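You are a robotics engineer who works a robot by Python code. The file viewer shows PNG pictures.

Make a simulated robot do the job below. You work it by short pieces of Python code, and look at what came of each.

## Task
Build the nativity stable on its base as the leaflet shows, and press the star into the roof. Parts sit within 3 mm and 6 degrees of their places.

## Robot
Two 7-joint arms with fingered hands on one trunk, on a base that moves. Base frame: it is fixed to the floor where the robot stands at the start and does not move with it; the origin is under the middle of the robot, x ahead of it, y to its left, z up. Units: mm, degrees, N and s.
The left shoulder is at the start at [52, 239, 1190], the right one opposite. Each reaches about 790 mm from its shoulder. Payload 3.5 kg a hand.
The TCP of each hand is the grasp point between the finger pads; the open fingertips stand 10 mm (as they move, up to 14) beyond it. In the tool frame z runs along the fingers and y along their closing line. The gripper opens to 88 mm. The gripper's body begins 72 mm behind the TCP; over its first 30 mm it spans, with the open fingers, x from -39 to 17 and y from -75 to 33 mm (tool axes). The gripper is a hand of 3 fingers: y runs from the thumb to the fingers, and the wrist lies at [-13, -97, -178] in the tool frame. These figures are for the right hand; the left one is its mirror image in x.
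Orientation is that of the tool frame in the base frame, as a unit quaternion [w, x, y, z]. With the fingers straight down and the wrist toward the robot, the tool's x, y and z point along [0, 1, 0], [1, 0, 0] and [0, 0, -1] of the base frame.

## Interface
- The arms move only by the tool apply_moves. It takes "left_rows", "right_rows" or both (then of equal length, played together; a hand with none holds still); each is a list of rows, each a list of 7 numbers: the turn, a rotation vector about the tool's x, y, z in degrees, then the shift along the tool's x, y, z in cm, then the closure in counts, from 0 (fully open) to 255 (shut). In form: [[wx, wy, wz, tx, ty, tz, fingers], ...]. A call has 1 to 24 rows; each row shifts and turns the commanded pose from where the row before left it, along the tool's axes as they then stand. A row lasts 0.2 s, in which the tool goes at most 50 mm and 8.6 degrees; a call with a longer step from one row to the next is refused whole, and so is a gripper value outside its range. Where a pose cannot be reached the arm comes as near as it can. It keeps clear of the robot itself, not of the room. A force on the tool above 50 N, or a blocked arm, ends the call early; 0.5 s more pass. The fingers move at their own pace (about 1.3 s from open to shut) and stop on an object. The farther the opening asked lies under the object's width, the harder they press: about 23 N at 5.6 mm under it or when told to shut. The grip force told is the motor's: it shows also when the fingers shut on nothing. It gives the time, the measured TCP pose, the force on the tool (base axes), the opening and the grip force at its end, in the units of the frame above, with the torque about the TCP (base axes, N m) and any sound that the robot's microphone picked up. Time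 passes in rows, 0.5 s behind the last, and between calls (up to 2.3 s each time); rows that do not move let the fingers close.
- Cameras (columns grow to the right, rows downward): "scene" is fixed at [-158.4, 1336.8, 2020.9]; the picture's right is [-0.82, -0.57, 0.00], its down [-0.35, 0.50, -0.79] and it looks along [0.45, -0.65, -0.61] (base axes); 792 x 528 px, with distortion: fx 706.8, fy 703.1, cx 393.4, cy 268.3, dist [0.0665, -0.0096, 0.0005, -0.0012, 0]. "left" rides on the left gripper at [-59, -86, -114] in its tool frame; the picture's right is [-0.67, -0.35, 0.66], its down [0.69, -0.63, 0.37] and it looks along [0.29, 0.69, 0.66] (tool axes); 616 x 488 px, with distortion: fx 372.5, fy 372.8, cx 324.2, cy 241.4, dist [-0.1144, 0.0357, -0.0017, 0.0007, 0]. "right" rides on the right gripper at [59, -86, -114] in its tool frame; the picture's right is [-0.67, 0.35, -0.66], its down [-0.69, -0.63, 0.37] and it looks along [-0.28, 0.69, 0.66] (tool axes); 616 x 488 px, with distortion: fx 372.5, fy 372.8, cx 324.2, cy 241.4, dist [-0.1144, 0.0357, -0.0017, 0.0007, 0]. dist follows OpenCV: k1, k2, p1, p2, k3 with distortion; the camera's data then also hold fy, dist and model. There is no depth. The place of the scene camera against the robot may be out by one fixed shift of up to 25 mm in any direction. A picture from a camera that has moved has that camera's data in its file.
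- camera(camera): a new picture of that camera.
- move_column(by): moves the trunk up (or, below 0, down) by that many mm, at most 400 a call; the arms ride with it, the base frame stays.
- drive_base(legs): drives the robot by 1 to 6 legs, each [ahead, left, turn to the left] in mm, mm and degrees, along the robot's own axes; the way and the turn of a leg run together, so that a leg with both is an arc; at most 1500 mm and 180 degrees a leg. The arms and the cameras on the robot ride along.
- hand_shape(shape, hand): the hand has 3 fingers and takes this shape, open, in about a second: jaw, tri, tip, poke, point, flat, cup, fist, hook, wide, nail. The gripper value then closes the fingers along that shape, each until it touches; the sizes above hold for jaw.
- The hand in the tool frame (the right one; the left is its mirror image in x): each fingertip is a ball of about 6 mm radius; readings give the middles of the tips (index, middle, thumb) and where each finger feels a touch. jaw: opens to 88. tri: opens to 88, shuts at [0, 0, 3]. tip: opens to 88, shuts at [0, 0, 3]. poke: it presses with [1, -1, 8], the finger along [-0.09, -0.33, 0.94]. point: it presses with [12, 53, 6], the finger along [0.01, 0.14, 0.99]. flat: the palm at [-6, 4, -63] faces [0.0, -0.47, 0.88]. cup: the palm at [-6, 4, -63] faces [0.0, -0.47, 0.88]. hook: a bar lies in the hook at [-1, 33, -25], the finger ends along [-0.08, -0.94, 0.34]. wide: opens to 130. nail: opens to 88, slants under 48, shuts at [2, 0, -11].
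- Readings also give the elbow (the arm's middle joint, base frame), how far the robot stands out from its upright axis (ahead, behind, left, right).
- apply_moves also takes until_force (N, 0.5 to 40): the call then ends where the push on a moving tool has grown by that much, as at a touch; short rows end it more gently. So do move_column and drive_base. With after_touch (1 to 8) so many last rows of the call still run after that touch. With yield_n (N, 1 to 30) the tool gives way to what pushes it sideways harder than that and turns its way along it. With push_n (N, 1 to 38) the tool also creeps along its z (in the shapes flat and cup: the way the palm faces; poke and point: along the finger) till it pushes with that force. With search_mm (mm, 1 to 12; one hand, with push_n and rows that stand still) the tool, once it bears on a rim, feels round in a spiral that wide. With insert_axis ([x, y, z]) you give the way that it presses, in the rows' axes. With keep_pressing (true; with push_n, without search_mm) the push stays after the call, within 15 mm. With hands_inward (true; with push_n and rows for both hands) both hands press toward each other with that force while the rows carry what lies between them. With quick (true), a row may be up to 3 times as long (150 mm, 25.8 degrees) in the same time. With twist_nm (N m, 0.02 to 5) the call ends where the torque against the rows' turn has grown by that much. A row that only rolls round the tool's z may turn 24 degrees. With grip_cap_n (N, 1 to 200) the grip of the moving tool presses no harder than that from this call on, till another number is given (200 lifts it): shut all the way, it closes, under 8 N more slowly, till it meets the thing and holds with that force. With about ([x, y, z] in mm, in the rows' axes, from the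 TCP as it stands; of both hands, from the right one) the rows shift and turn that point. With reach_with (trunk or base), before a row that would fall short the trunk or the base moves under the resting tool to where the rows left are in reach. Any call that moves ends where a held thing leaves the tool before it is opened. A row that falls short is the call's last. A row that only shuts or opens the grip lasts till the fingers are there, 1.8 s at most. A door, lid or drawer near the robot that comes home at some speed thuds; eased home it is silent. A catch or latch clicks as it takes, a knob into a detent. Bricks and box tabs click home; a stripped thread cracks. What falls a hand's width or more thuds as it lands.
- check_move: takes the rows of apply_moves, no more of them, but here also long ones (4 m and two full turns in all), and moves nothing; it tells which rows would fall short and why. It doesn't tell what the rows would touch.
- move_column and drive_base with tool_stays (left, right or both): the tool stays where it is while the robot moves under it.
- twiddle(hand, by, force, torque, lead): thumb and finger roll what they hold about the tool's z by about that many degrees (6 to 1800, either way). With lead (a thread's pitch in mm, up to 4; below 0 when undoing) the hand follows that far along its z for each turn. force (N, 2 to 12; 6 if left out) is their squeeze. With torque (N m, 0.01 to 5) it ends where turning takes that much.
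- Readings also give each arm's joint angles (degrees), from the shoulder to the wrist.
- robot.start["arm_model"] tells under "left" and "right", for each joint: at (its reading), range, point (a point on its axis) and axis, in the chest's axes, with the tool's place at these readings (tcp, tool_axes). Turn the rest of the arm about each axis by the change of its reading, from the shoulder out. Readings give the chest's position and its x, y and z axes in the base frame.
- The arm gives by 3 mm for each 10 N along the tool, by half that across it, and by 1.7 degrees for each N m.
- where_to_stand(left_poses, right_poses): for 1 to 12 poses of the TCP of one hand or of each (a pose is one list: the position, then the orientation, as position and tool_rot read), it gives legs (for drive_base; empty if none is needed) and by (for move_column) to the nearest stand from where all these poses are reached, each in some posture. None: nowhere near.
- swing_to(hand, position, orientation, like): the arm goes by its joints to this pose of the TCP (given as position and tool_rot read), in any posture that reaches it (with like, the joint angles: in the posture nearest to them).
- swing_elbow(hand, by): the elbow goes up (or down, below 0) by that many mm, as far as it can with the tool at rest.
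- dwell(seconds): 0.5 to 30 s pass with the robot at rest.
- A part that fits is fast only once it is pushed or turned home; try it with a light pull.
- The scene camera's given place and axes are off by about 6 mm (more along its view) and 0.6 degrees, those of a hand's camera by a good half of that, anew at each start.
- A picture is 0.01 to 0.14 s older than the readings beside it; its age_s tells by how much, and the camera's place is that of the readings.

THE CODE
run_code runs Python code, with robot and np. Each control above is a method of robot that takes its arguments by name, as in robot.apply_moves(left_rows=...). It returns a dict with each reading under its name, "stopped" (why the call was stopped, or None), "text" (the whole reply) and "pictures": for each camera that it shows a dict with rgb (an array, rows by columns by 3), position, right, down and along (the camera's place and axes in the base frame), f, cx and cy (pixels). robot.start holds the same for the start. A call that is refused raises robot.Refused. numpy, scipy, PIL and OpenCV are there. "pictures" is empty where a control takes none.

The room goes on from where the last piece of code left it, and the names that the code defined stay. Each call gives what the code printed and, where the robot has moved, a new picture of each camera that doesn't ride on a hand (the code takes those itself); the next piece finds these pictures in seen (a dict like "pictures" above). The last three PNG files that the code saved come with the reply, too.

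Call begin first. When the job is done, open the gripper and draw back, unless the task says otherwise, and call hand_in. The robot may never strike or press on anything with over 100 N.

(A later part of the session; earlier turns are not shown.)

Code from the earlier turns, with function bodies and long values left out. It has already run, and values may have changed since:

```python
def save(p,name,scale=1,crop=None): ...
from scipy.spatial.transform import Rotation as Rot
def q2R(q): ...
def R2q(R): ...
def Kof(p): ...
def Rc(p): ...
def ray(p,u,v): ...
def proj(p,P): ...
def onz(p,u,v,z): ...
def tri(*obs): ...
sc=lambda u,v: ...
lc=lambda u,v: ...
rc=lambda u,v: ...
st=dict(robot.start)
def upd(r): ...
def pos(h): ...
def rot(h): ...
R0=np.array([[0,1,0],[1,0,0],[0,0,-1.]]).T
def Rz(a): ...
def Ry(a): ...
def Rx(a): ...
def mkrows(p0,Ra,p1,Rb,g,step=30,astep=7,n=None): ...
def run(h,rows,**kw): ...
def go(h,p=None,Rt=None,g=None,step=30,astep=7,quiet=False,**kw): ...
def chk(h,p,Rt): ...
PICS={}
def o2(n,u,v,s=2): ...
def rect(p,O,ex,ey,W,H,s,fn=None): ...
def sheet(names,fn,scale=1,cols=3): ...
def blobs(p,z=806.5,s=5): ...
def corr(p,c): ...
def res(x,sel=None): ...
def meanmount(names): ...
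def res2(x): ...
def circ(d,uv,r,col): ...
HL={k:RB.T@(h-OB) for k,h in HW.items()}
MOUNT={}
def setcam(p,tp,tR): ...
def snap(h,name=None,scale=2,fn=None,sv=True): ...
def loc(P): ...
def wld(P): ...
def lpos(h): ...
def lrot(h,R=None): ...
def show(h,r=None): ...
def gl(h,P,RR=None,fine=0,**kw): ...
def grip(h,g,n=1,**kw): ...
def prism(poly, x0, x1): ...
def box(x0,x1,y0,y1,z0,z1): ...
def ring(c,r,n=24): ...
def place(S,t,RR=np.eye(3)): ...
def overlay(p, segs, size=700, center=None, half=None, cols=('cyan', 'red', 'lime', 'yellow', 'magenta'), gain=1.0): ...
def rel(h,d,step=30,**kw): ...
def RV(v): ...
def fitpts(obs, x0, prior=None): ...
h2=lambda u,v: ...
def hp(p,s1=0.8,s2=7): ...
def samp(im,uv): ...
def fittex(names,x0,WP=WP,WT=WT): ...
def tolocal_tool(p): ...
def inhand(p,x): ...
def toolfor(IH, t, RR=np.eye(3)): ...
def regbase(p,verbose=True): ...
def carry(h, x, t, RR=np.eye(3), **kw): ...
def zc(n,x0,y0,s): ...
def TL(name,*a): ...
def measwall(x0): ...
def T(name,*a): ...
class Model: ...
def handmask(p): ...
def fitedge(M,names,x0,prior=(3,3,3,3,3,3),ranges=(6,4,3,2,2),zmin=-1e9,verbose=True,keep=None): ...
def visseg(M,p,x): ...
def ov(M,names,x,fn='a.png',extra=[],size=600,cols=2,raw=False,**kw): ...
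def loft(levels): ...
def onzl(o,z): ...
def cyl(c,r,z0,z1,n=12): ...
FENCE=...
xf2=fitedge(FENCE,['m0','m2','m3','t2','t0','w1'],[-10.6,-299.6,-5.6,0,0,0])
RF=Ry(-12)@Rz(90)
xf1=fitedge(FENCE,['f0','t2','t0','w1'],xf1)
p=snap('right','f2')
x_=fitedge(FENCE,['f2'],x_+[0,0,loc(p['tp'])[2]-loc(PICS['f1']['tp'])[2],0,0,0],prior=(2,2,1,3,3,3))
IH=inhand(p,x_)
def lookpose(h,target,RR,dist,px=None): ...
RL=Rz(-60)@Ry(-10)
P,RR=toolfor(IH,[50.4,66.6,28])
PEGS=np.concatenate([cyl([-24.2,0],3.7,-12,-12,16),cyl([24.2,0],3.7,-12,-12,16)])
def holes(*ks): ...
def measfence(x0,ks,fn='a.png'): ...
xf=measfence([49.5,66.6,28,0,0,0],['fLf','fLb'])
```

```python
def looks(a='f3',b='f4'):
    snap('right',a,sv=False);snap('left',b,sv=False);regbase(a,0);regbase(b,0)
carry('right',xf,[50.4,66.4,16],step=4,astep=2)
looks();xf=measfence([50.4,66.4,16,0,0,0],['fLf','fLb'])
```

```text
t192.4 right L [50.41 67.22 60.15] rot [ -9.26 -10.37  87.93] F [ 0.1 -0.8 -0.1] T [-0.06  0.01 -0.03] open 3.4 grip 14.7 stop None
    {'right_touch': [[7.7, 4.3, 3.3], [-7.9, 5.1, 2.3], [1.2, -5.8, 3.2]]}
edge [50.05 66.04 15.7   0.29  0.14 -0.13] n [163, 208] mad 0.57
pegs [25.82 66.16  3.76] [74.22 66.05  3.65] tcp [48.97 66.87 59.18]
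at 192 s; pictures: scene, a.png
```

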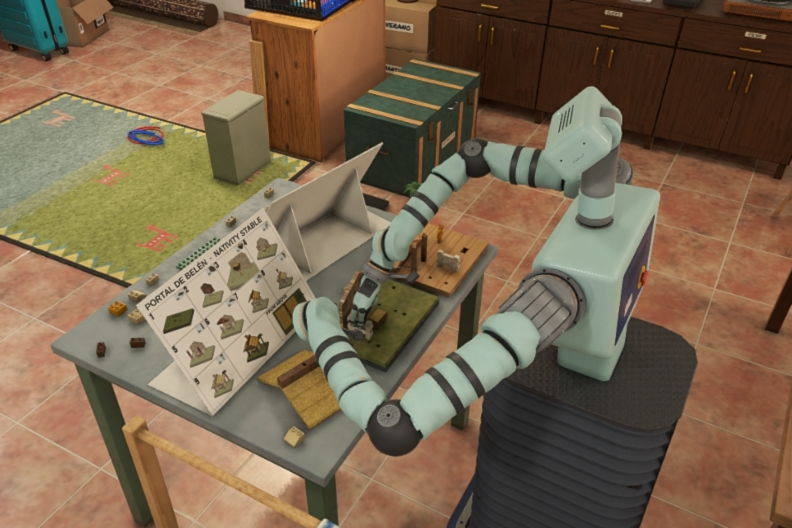

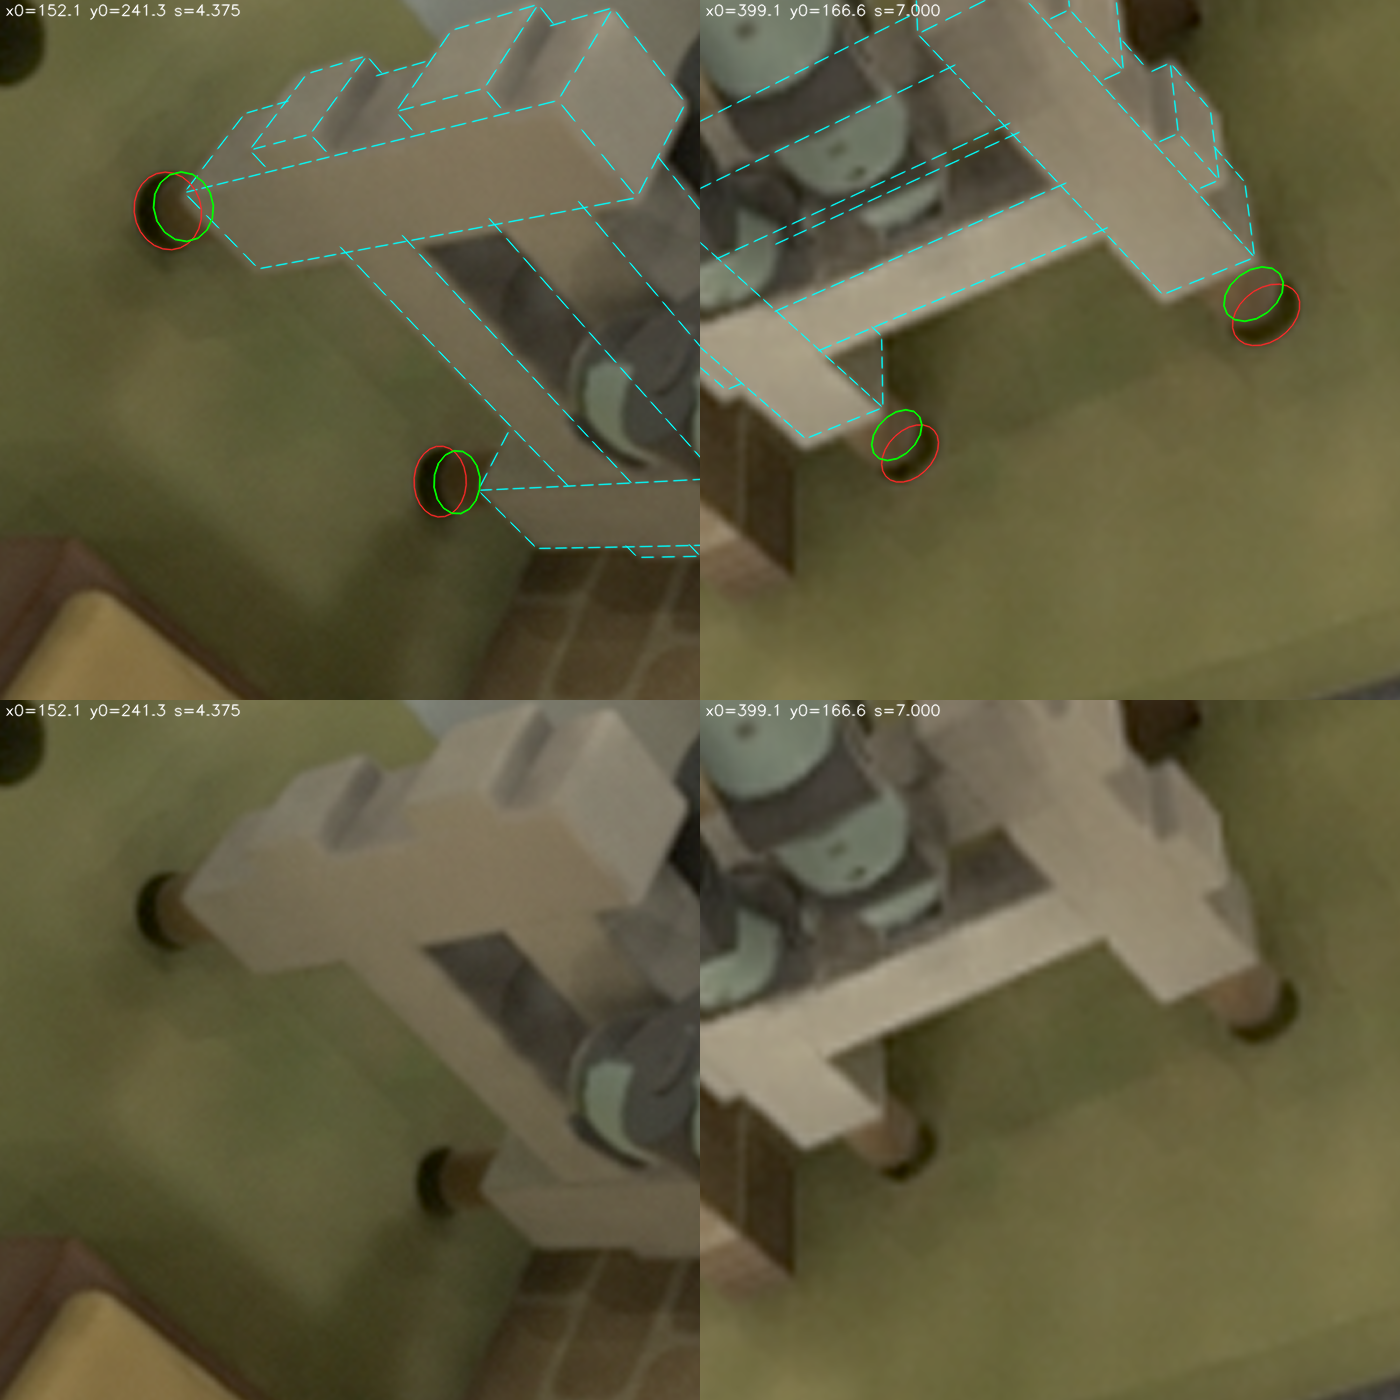

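```python
rel('right',[0.1,0.1,-19],step=1.5,until_force=4)
z=lpos('right')[2]
looks();xf=measfence([50.4,66.4,z-44.2,0,0,0],['fLf','fLb'])
```

```text
t195.6 right L [49.34 66.51 45.85] rot [ -9.26 -10.37  87.93] F [-0.2 -0.4  0.4] T [-0.01  0.01  0.02] open 3.4 grip 15.4 stop stopped in row 13 (right hand): the force on the tool changed by as much as was asked; the commanded pose now lies on the row's line, as far along as the tool got
    {'right_touch': [[8.5, 5.3, 3.8], [-6.2, 5.2, 3.8], [1.4, -5.7, 3.0]], 'stopped in row 13 (right hand)': "the force on the tool changed by as much as was asked; the commanded pose now lies on the row's line, as far along as the tool got"}
edge [50.05 65.52  1.97 -1.16  0.23 -0.01] n [170, 190] mad 0.57
pegs [25.8  65.28 -9.93] [ 74.2   65.27 -10.13] tcp [48.86 67.   45.58]
at 196 s; pictures: scene, a.png
```

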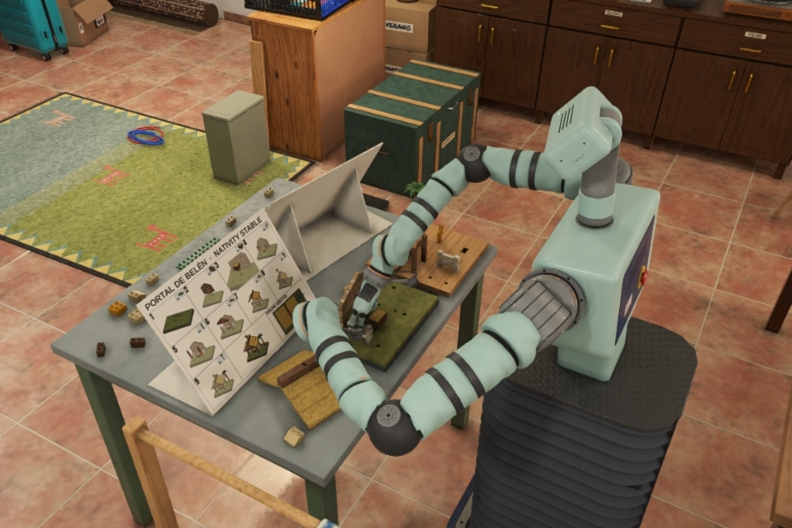

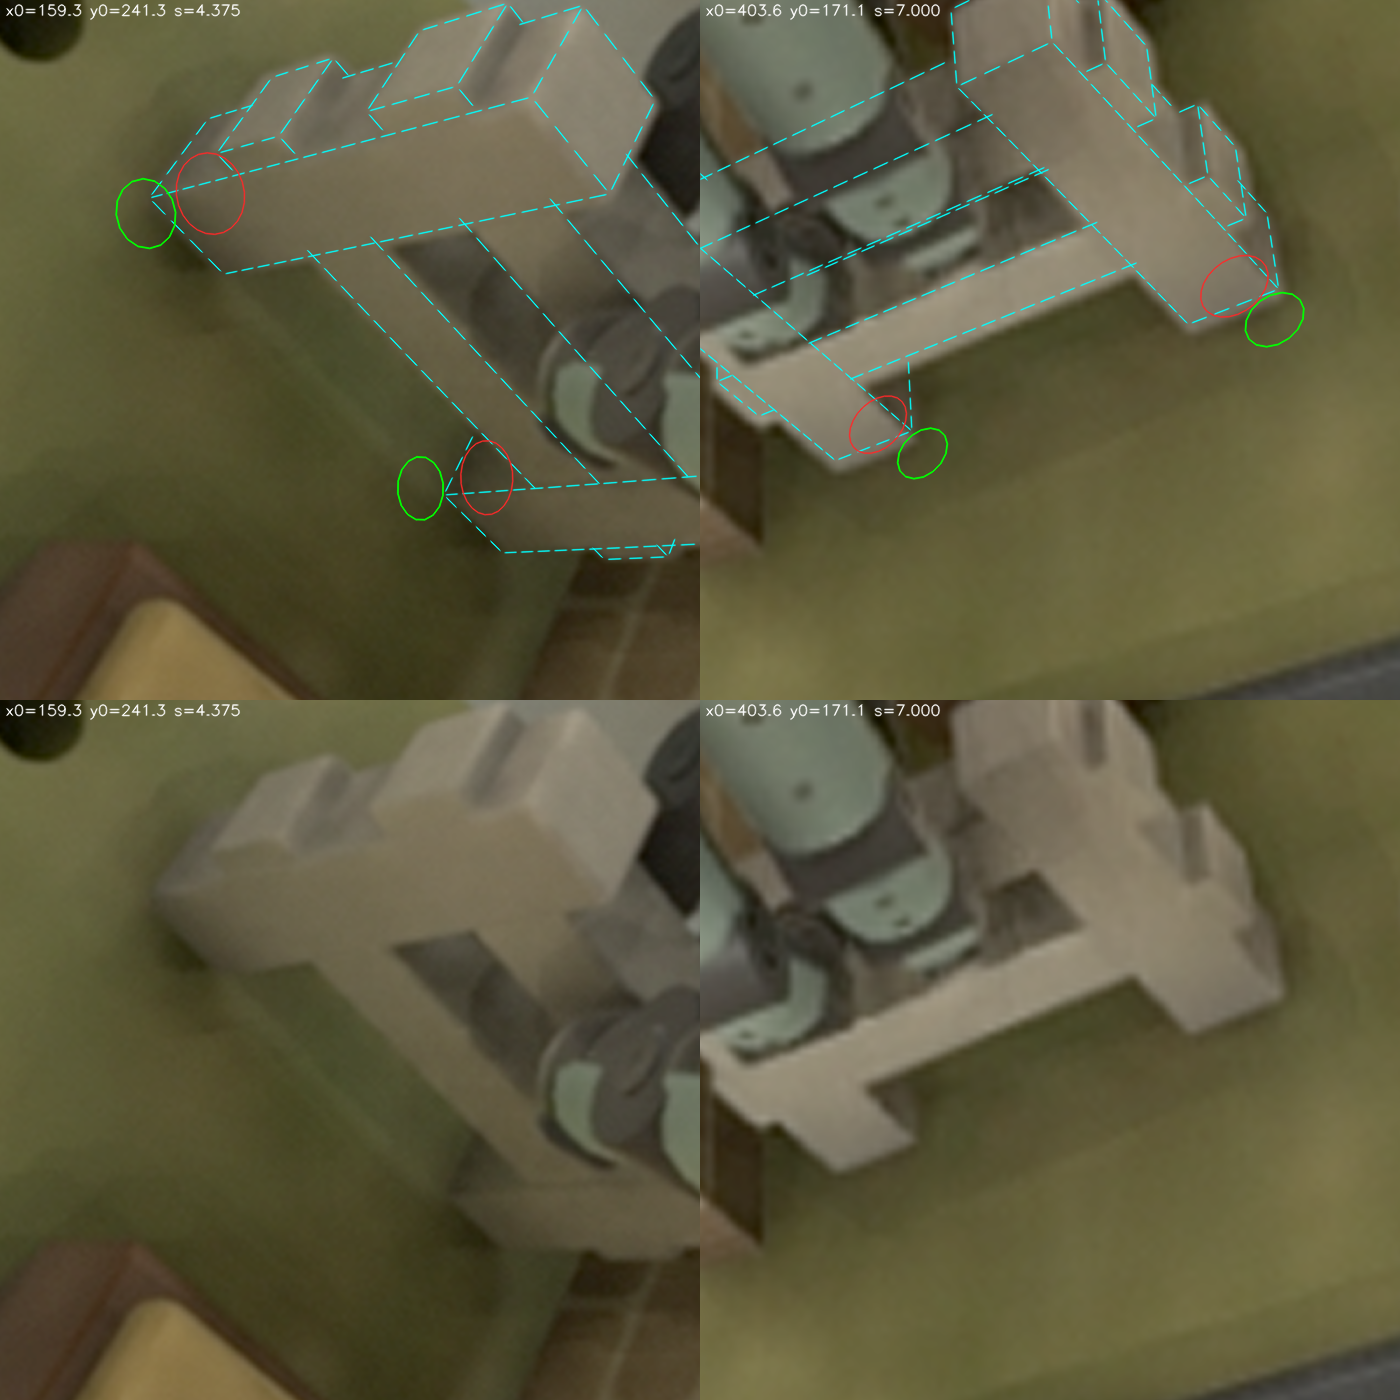

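```python
rel('right',[0,0,-7],step=1,until_force=10)
looks();xf=measfence(xf,['fLf','fLb'])
grip('right',175,3)
rel('right',[-6,0,30],step=8,until_force=5)
rel('right',[-25,0,45],step=15)
looks();xf=measfence(xf,['fLf','fLb'])
gl('right',[0,-60,130],RF,step=25)
gl('right',[-11,-300,110],RF,step=30)
gl('right',[-11,-299.8,65],RF,fine=1)
p=snap('right','f1');xf2=fitedge(FENCE,['f1','m0','m2','m3'],xf2)
```

```text
t197.3 right L [49.58 66.89 45.45] rot [ -9.26 -10.37  87.93] F [-0.1 -0.8  1.6] T [-0.02 -0.01 -0.02] open 3.9 grip 15.0 stop stopped in row 6 (right hand): the force on the tool changed by as much as was asked; the commanded pose now lies on the row's line, as far along as the tool got
    {'right_touch': [[7.3, 4.2, 3.6], [-5.7, 5.7, 3.4], [1.2, -6.0, 2.9]], 'stopped in row 6 (right hand)': "the force on the tool changed by as much as was asked; the commanded pose now lies on the row's line, as far along as the tool got"}
edge [50.38 65.8   1.75 -0.85  0.24 -0.16] n [169, 182] mad 0.56
pegs [ 26.12  65.69 -10.15] [ 74.52  65.56 -10.35] tcp [49.15 67.41 45.15]
t199.0 right L [49.46 69.01 44.45] rot [ -9.26 -10.37  87.93] F [-0.8 -0.5  0.4] T [ 0.02  0.01 -0.02] open 28.5 grip 0.1 stop None
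    {'left_mean force': [-0.22, -0.11, 0.1], 'right_mean force': [-0.22, -0.04, 0.55]}
    tips [[7.7, 20.1, 3.9], [-7.2, 19.5, 2.7], [-0.2, -20.6, 2.2]]
t200.6 right L [45.55 67.94 74.95] rot [ -9.36 -10.47  87.93] F [-0.7 -0.7  0.6] T [-0.01  0.    0.  ] open 28.5 grip 0.1 stop None
t201.9 right L [ 20.39  70.56 120.55] rot [ -9.36 -10.47  87.93] F [-0.3  0.3  0.5] T [ 0.02 -0.01  0.  ] open 28.5 grip 0.1 stop None
edge [50.46 66.04  1.86 -0.49 -0.16  0.04] n [211, 244] mad 0.4
pegs [ 26.29  65.92 -10.21] [ 74.69  65.95 -10.07] tcp [ 19.55  68.78 119.22]
t203.6 right L [ -0.85 -64.7  129.75] rot [-9.15 -9.07 89.59] F [-1.3  0.4 -1.1] T [-0.01 -0.01  0.03] open 28.5 grip 0.1 stop None
t206.3 right L [ -10.26 -298.47  110.65] rot [-9.73 -9.77 89.66] F [-0.3  0.1  0.8] T [0.   0.   0.01] open 28.8 grip 0.0 stop None
t208.5 right L [  -9.6  -300.04   63.85] rot [-9.   -9.79 89.57] F [ 0.5 -0.9  0.7] T [ 0.01 -0.01  0.01] open 28.8 grip 0.1 stop None
edge [ -11.28 -300.37   -4.23   -0.22   -0.     -0.02] n [125, 159, 226, 206] mad 0.51
at 208 s; pictures: scene, a.png, f1.png
```

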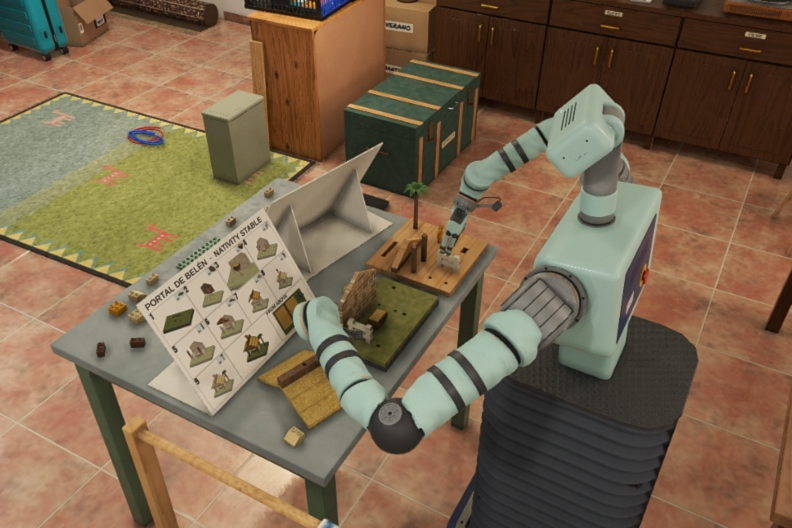

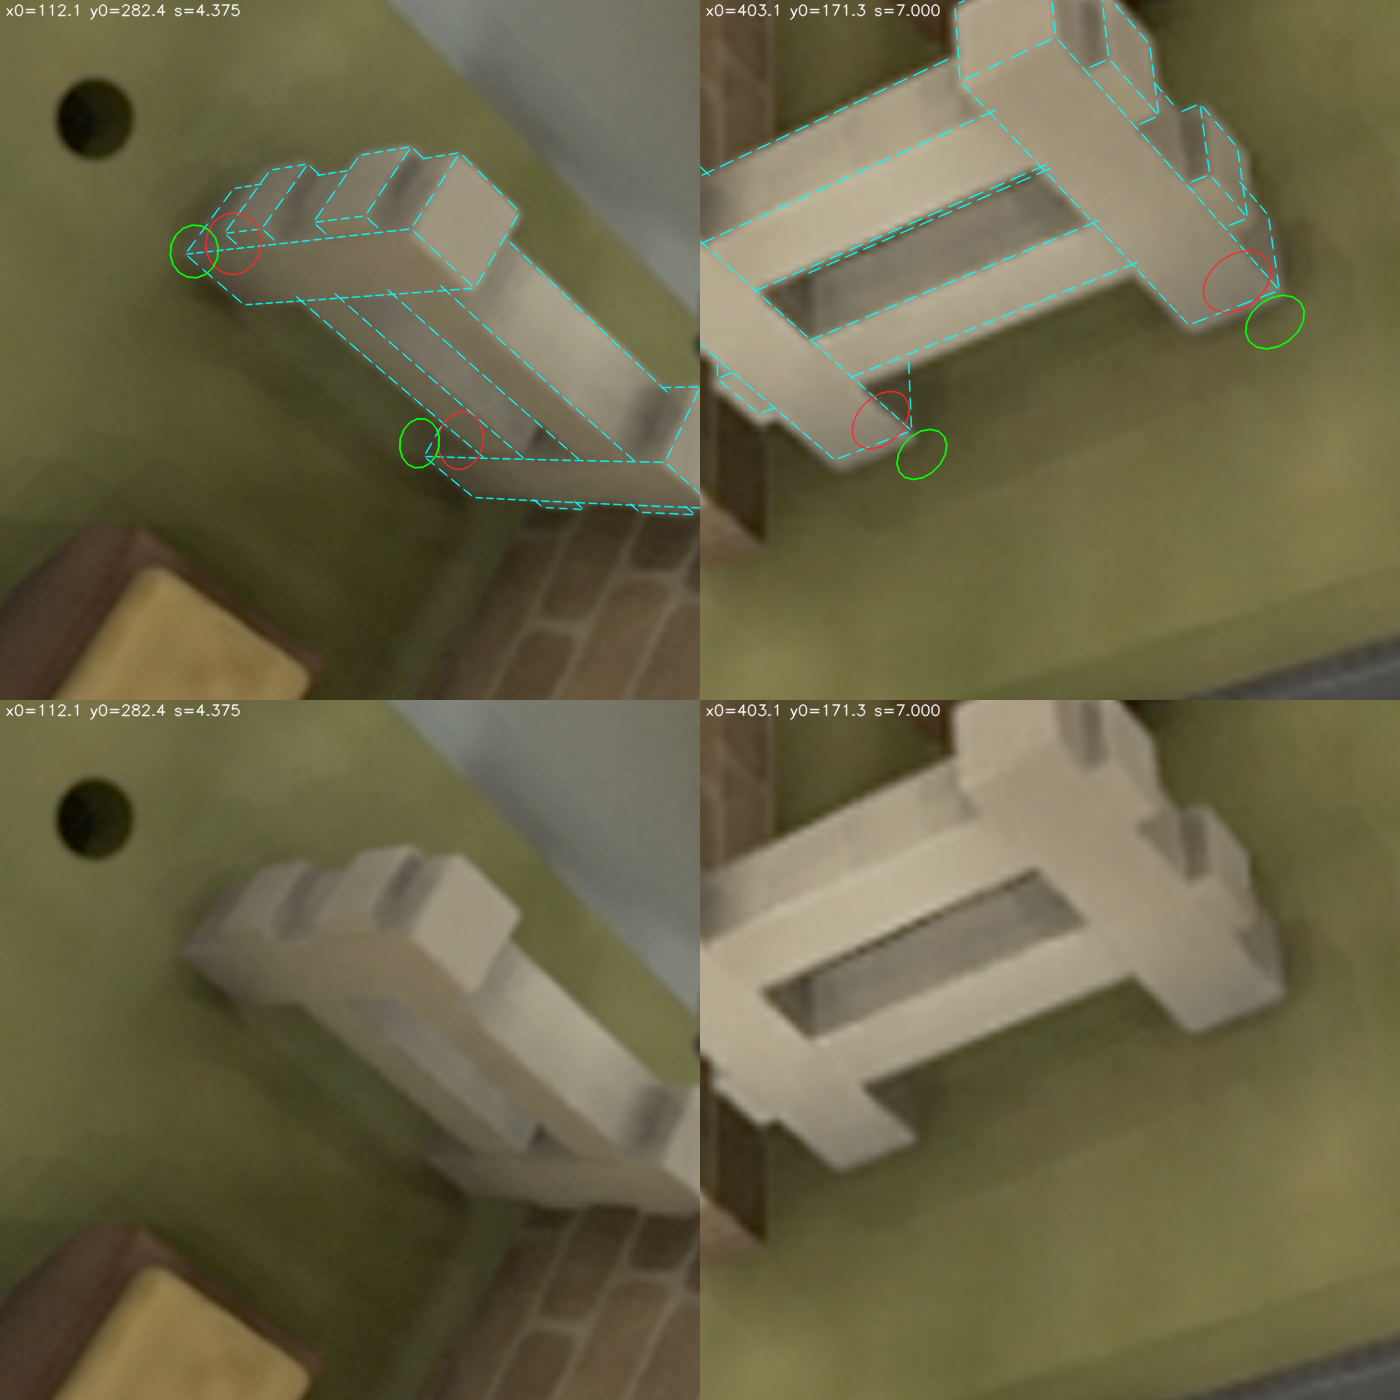

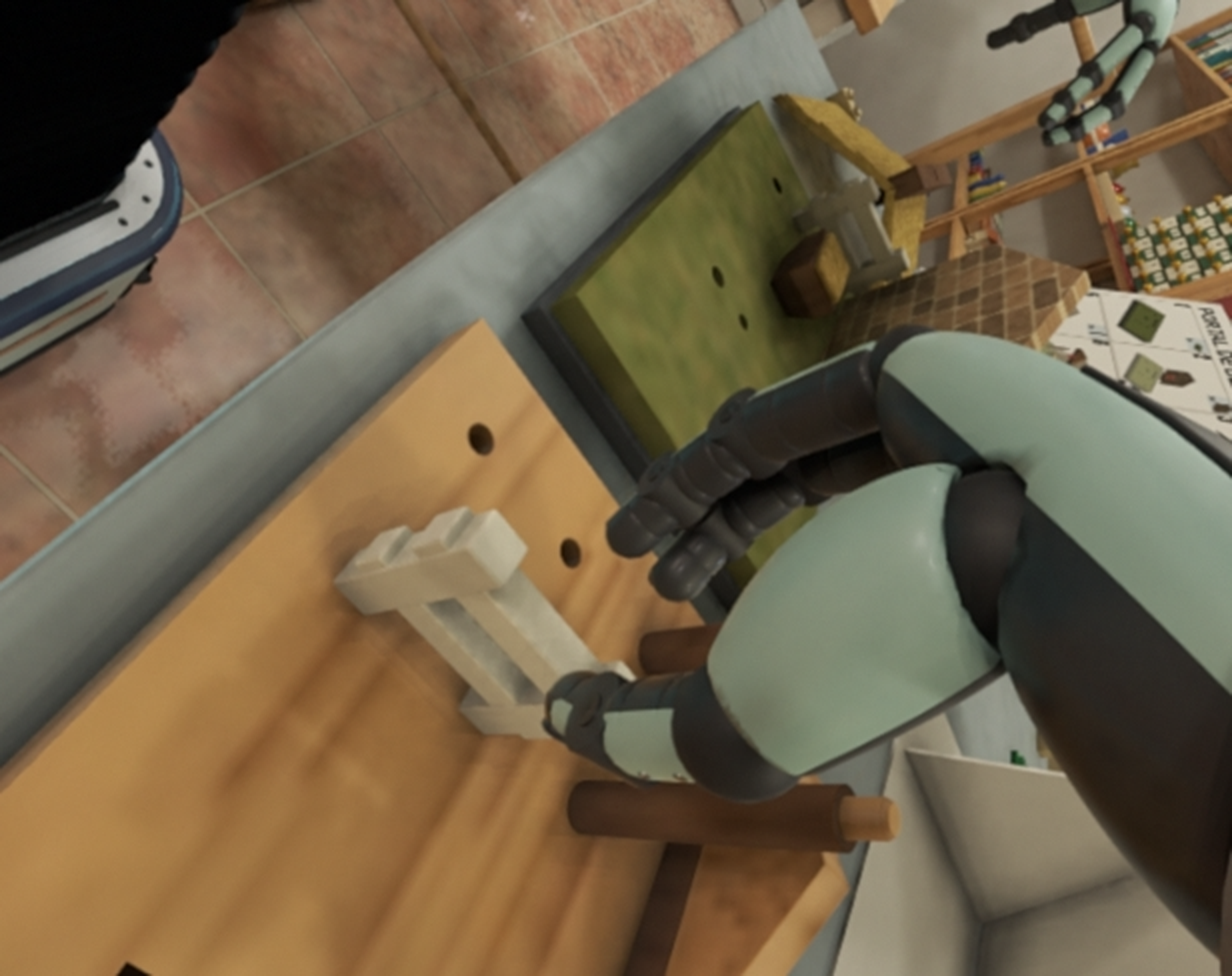

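```python
gl('right',[-11,-299.8,37.8],RF,until_force=4)
grip('right',212,2)
grip('right',255,3,grip_cap_n=15)
z0=lpos('right')[2]
rel('right',[0,0,18],step=3,until_force=8)
rel('right',[0,0,25],step=10)
p=snap('right','f2',sv=False)
x_=fitedge(FENCE,['f2'],xf2+[0,0,loc(p['tp'])[2]-z0,0,0,0],prior=(2,2,1,3,3,3))
IH=inhand(p,x_);print(IH[0],np.degrees(Rot.from_matrix(RF@R0@IH[1]).as_rotvec()))
RL=Rz(-50)@Ry(-5)
P=lookpose('left',[50,-66,10],RL,310)
gl('left',P,RL)
rel('right',[0,0,30],step=20)
gl('right',[10,-66,110],RF,step=25)
P,RR=toolfor(IH,[50.4,-66.6,26]);print(P)
gl('right',P+[-20,0,5],RR,step=15)
gl('right',P,RR,until_force=3)
snap('right','f3');snap('left','f4');regbase('f3');regbase('f4');
xf=measfence([49.5,-66.6,25,0,0,0],['fRf','fRb'])
```

```text
t209.9 right L [ -12.35 -300.5    38.65] rot [-9.34 -9.42 89.69] F [ 0.3 -0.2  0.4] T [0.03 0.01 0.01] open 28.8 grip 0.1 stop None
t211.6 right L [ -12.34 -300.4    38.95] rot [-9.45 -9.52 89.68] F [ 0.6 -0.1  0.2] T [-0.   -0.02  0.03] open 13.7 grip 0.0 stop None
    {'left_mean force': [0.16, 0.03, 0.07], 'right_mean force': [-0.03, -0.09, -0.24]}
    tips [[6.9, 14.1, 4.2], [-6.7, 13.9, 2.7], [0.3, -13.8, 3.2]]
t212.9 right L [ -12.33 -300.3    38.95] rot [-9.45 -9.52 89.68] F [ 0.3  0.5 -1. ] T [ 0.    0.01 -0.01] open 5.2 grip 15.1 stop None
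    {'left_mean force': [-0.03, -0.28, 0.09], 'right_mean force': [0.0, 0.46, 0.18], 'right_touch': [[8.2, 5.2, 3.8], [-8.1, 5.0, 3.0], [0.8, -6.1, 2.3]]}
    tips [[7.7, 8.3, 4.1], [-7.9, 8.0, 2.2], [-0.1, -9.3, 2.7]]
t214.5 right L [ -11.43 -300.28   55.55] rot [-9.45 -9.52 89.68] F [ 0.5 -0.  -0.7] T [-0.01  0.   -0.01] open 4.6 grip 14.6 stop None
    {'right_touch': [[7.7, 4.7, 3.3], [-8.0, 5.1, 2.8], [0.0, -6.1, 2.2]]}
t215.6 right L [ -13.04 -301.54   79.45] rot [-9.45 -9.52 89.68] F [ 0.1 -0.3 -0.6] T [ 0.    0.03 -0.05] open 4.6 grip 15.6 stop None
    {'right_touch': [[7.5, 5.0, 4.4], [-7.6, 5.6, 2.1], [-0.6, -5.5, 1.8]]}
edge [  -9.97 -302.95   34.15   -2.09   -0.67   -0.83] n [117] mad 0.47
[ 6.68 -1.21 44.21] [-2.11 -0.53 -0.89]
cam [-81.61  91.57 242.27] tcp [ 27.09  55.94 136.8 ] dir [ 0.42 -0.51 -0.75]
t217.6 left L [ 27.95  54.94 138.15] rot [ -2.07  -5.1  -49.77] F [-0.1  0.3  0.1] T [-0.   -0.03 -0.01] open 87.7 grip 0.0 stop None
    {'right_touch': [[5.9, 4.8, 2.4], [-8.4, 5.4, 2.8], [-0.8, -6.0, 1.9]]}
t218.4 right L [ -11.   -301.12  107.95] rot [-9.45 -9.52 89.68] F [-0.8 -0.9  0.2] T [-0.01  0.   -0.05] open 5.3 grip 14.5 stop None
    {'right_touch': [[7.2, 5.4, 3.2], [-8.6, 5.6, 2.5], [-1.2, -5.7, 2.1]]}
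t220.9 right L [  8.17 -64.89 111.25] rot [-9.6  -9.14 89.69] F [ 0.3 -0.4 -0.2] T [-0.03 -0.01 -0.02] open 5.3 grip 14.9 stop None
    {'right_touch': [[6.2, 3.9, 2.6], [-7.7, 4.8, 3.5], [-1.0, -6.2, 2.2]]}
[ 48.15 -67.07  70.67]
t222.3 right L [ 29.14 -68.44  74.95] rot [ -7.25 -10.96  90.04] F [0.5 0.7 0.3] T [ 0.01 -0.02  0.02] open 5.3 grip 14.8 stop None
    {'right_touch': [[6.5, 3.5, 3.1], [-7.8, 5.3, 2.4], [-0.8, -6.3, 2.0]]}
t223.5 right L [ 47.38 -65.43  69.85] rot [ -6.99 -10.91  90.63] F [-0.2 -0.2 -0.1] T [ 0.03 -0.   -0.04] open 5.3 grip 14.8 stop None
    {'right_touch': [[7.5, 3.7, 2.8], [-7.7, 4.9, 3.2], [-1.4, -6.3, 2.0]]}
holes [('pR', [1.4, 1.0]), ('pL', [1.4, 1.2])]
  reg shift [-1.21 -0.86 -0.4   0.    0.03 -0.  ]
holes [('fRf', [-0.5, 0.1]), ('pR', [-0.6, 0.1]), ('pL', [-0.6, 0.3])]
  reg shift [ 0.61 -0.27 -0.22  0.02 -0.03  0.  ]
edge [ 46.83 -67.64  26.23   1.87   3.83   2.32] n [157, 188] mad 0.56
pegs [ 21.9  -68.26  15.86] [ 70.15 -66.26  12.67] tcp [ 46.   -67.23  69.02]
at 223 s; pictures: scene, f3.png, f4.png, a.png
```

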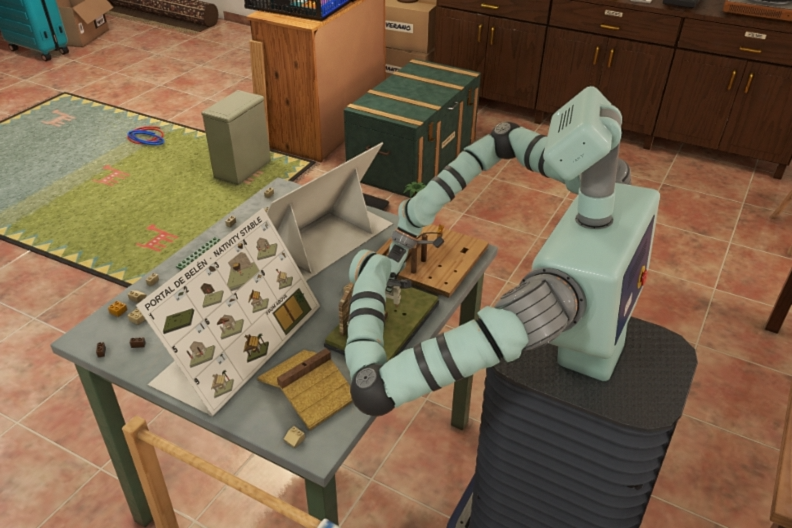

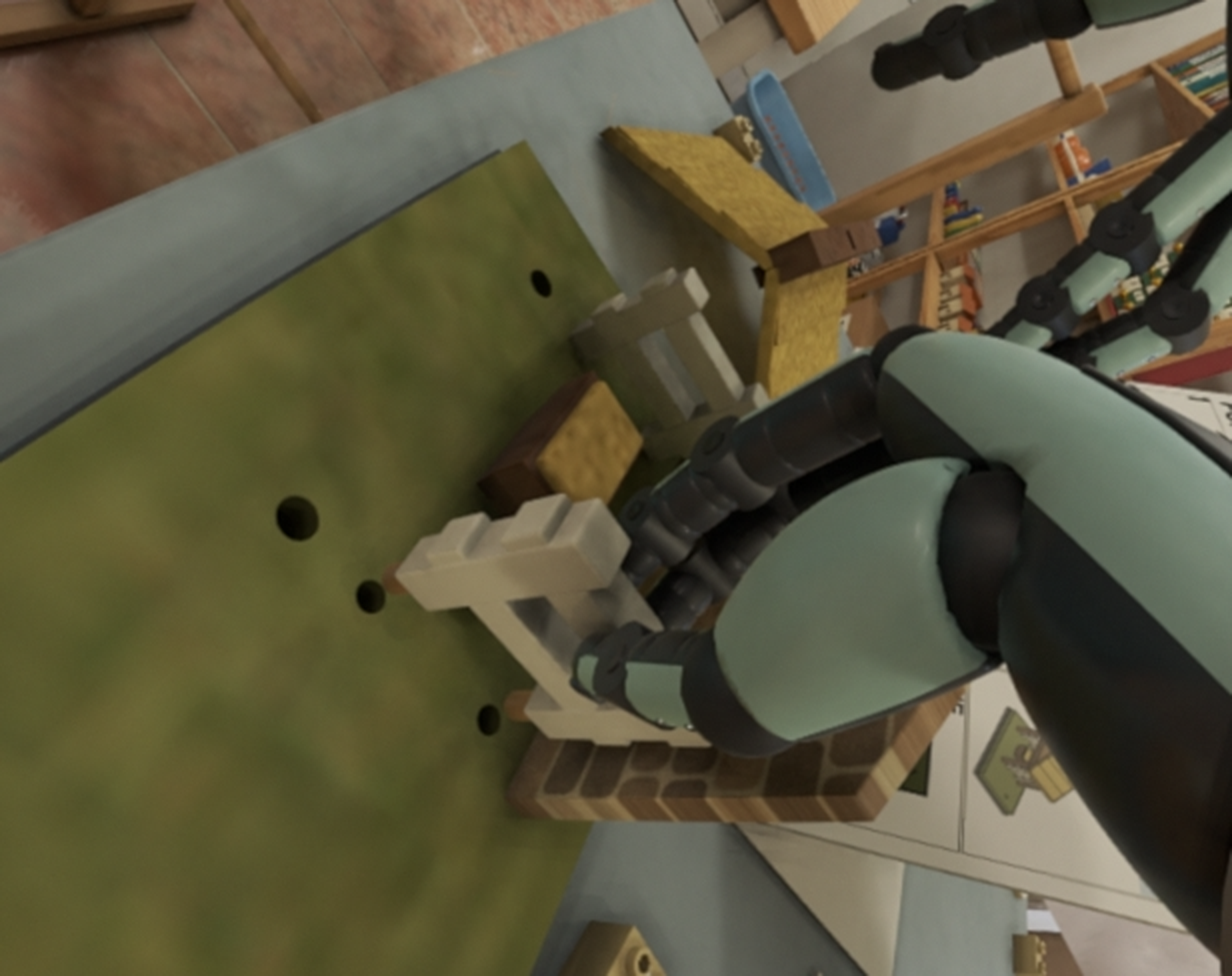

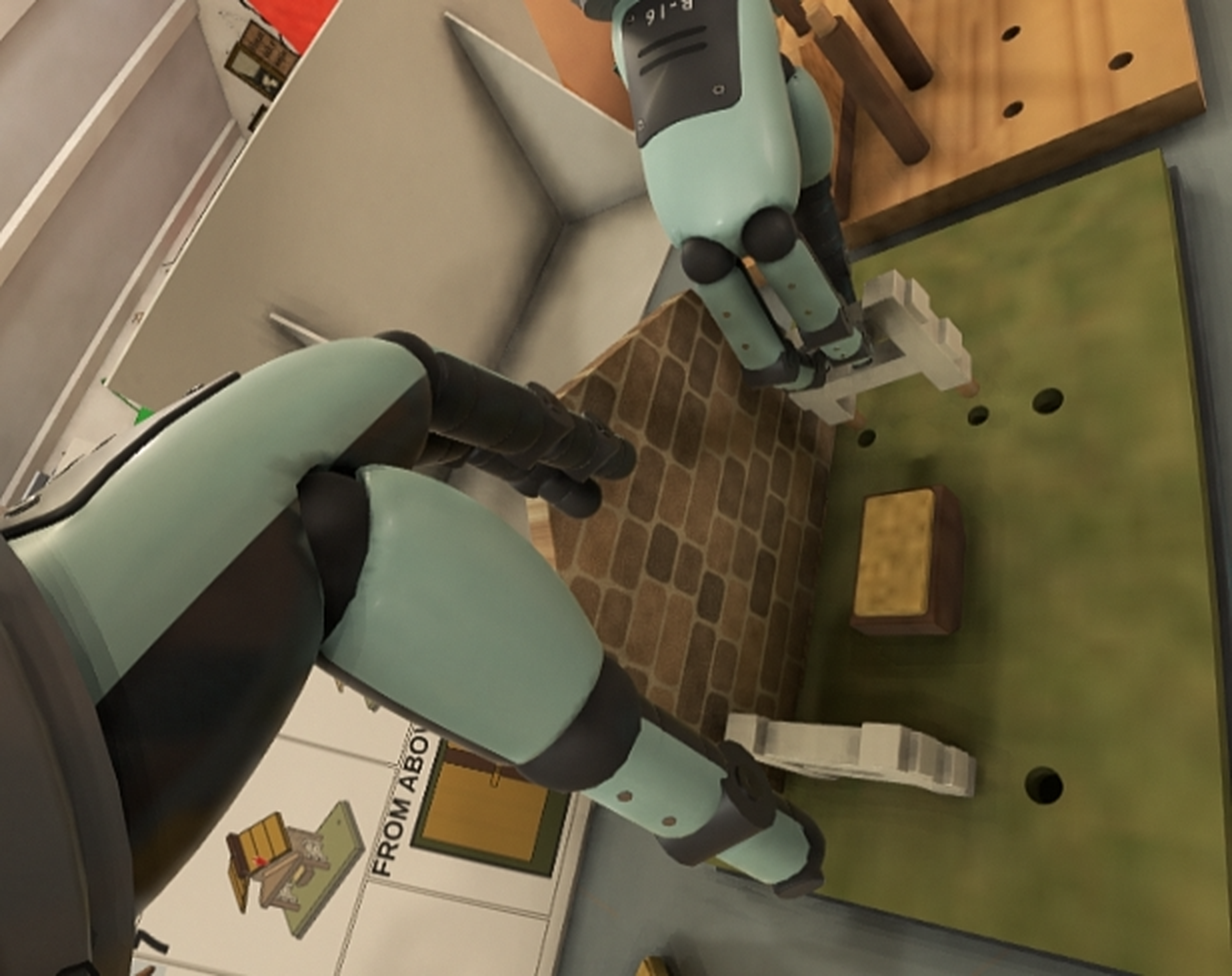

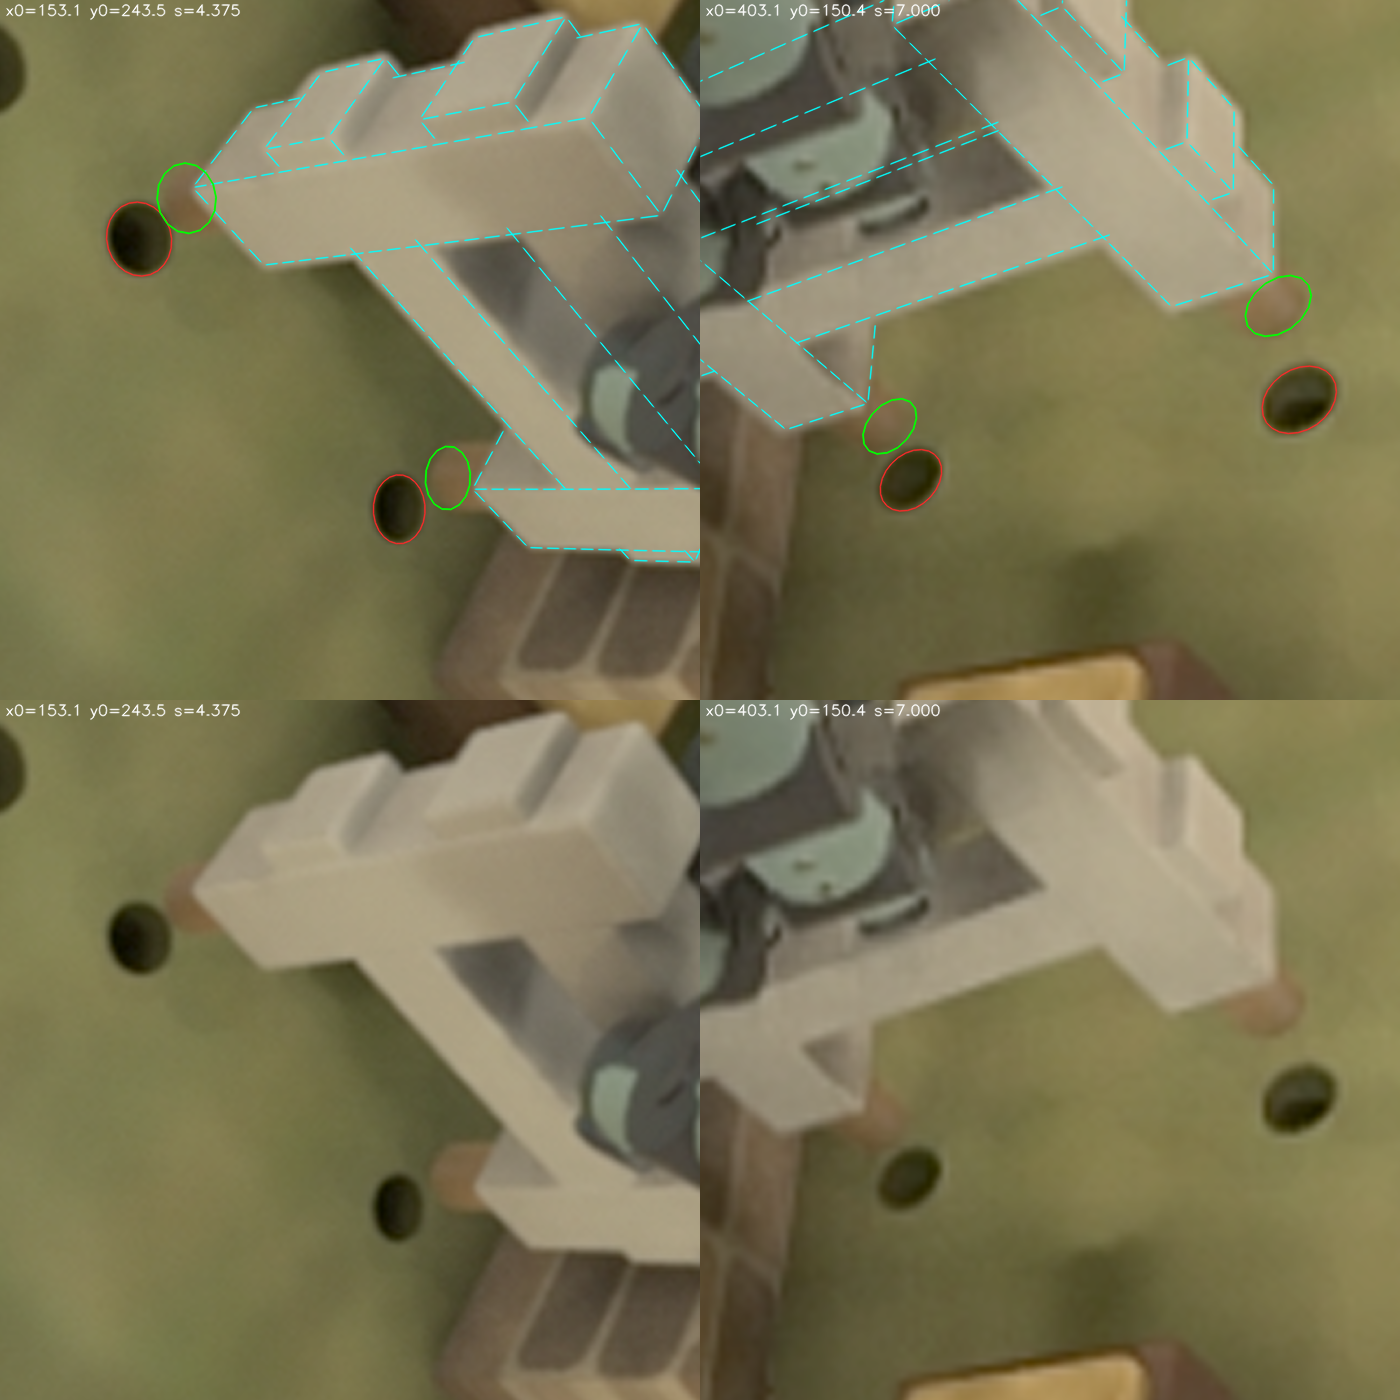

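```python
carry('right',xf,[50.3,-67,16.5],step=4,astep=2)
looks();xf=measfence([50.3,-67,16.5,0,0,0],['fRf','fRb'])
```

```text
t224.3 right L [ 49.11 -63.97  60.35] rot [-11.69 -11.92  88.46] F [-0.2 -1.4  1.3] T [ 0.01 -0.    0.03] open 4.8 grip 15.1 stop None
    {'right_touch': [[5.9, 4.7, 3.4], [-8.5, 4.8, 3.2], [-1.1, -6.1, 3.2]]}
edge [ 51.31 -67.07  16.57  -0.08   0.46   0.63] n [172, 173] mad 0.57
pegs [ 27.02 -67.35   4.77] [ 75.41 -66.82   4.38] tcp [ 47.7  -65.2   59.24]
at 224 s; pictures: scene, a.png
```

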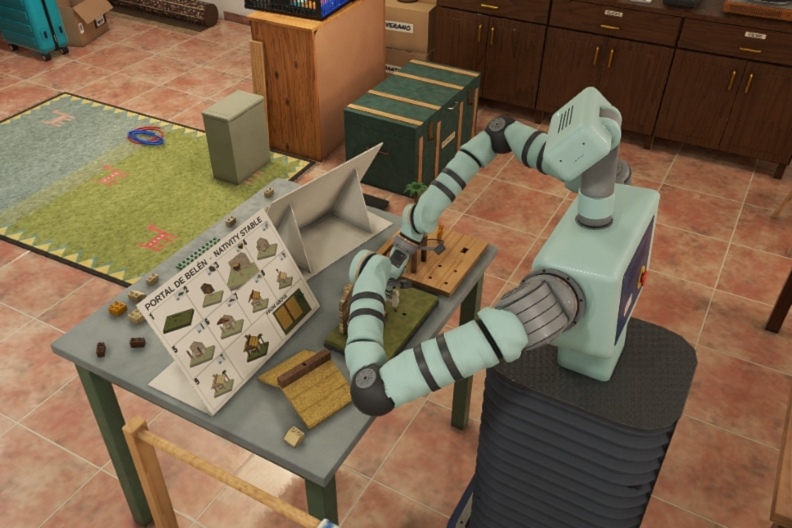

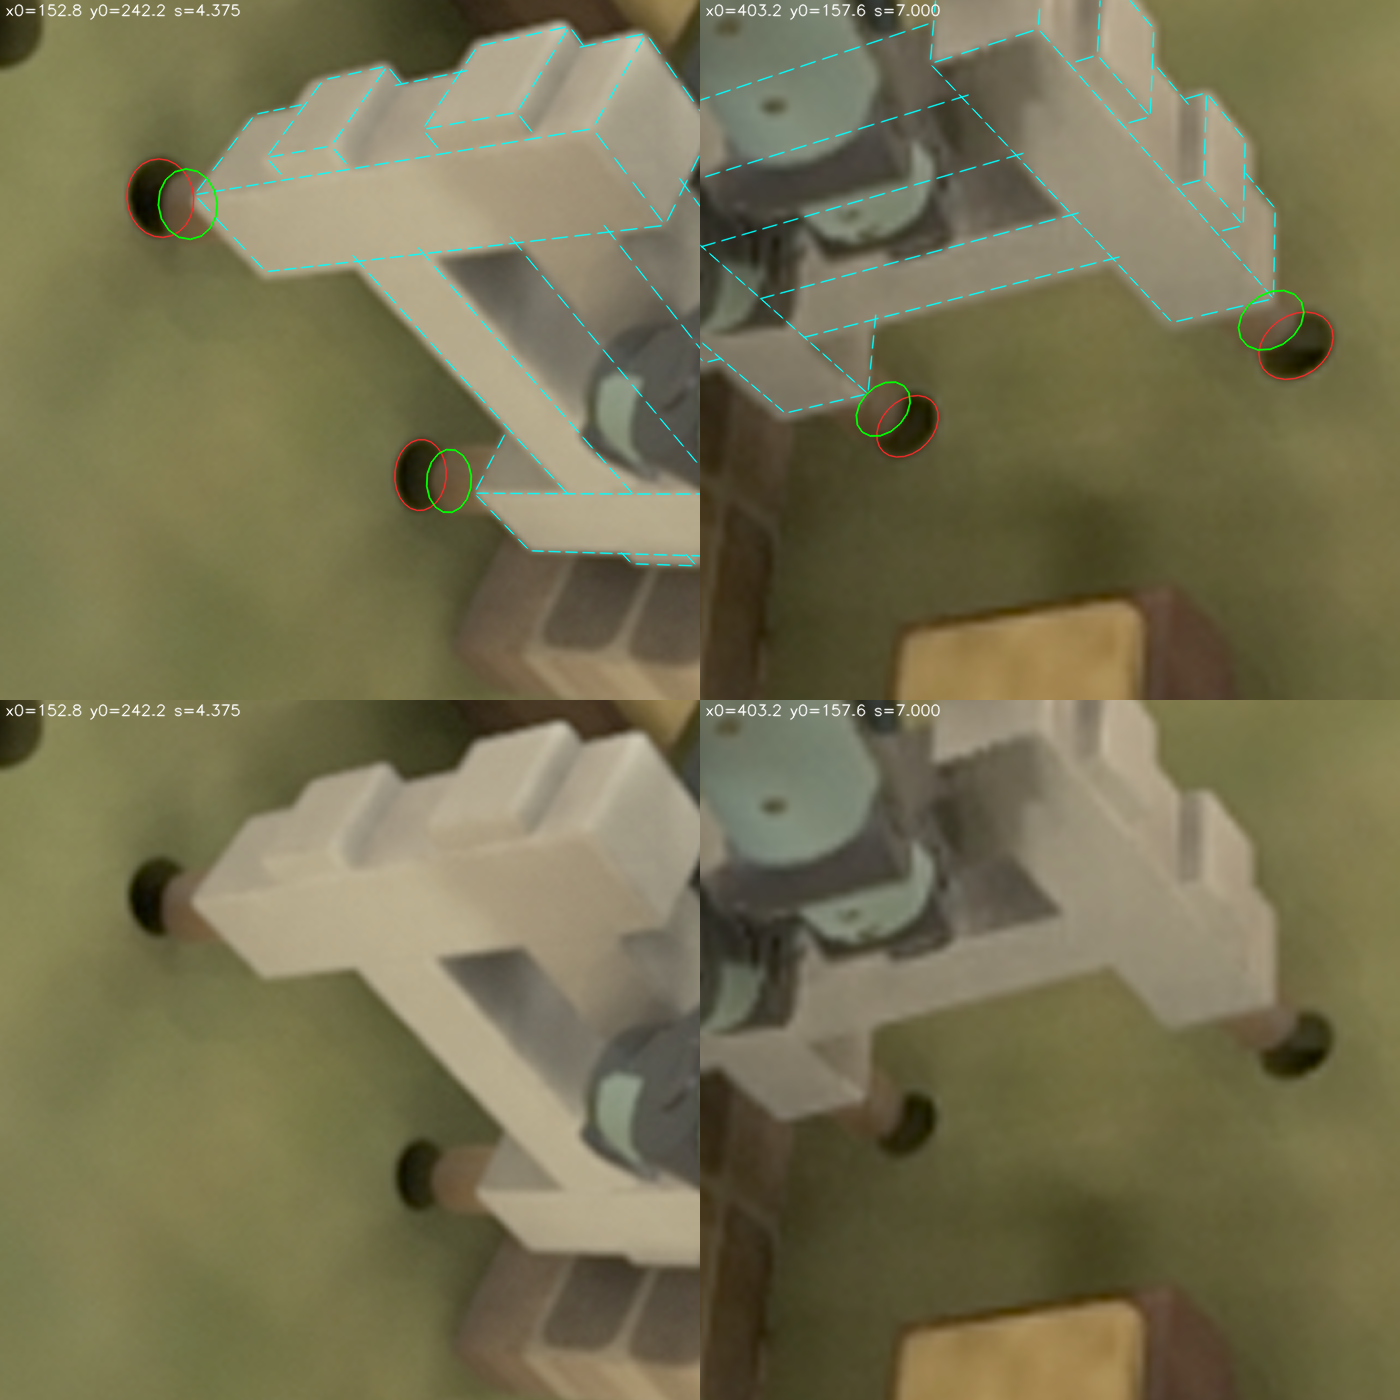

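```python
carry('right',xf,[50.2,-67,15.5],step=4,astep=2)
rel('right',[0,0,-18],step=1.5,until_force=4)
z=lpos('right')[2]
looks();xf=measfence([50.3,-67,z-43.5,0,0,0],['fRf','fRb'])
```

```text
t224.8 right L [ 47.36 -64.52  59.65] rot [-12.24 -12.42  87.61] F [0.  0.4 0.6] T [ 0.    0.02 -0.01] open 4.8 grip 14.7 stop None
    {'right_touch': [[6.8, 4.3, 2.6], [-8.3, 5.4, 2.3], [-1.0, -6.3, 2.9]]}
t228.0 right L [ 47.37 -64.32  45.75] rot [-12.15 -12.33  87.62] F [0.5 0.3 1.8] T [0.02 0.02 0.  ] open 5.4 grip 15.0 stop stopped in row 12 (right hand): the force on the tool changed by as much as was asked; the commanded pose now lies on the row's line, as far along as the tool got
    {'right_touch': [[7.1, 5.7, 4.0], [-8.1, 4.9, 2.6], [-1.3, -6.3, 2.5]], 'stopped in row 12 (right hand)': "the force on the tool changed by as much as was asked; the commanded pose now lies on the row's line, as far along as the tool got"}
edge [ 50.09 -66.89   1.28   0.04   0.61  -0.68] n [165, 168] mad 0.58
pegs [ 25.77 -66.59 -10.46] [ 74.16 -67.17 -10.98] tcp [ 46.44 -65.39  43.72]
at 228 s; pictures: scene, a.png
```

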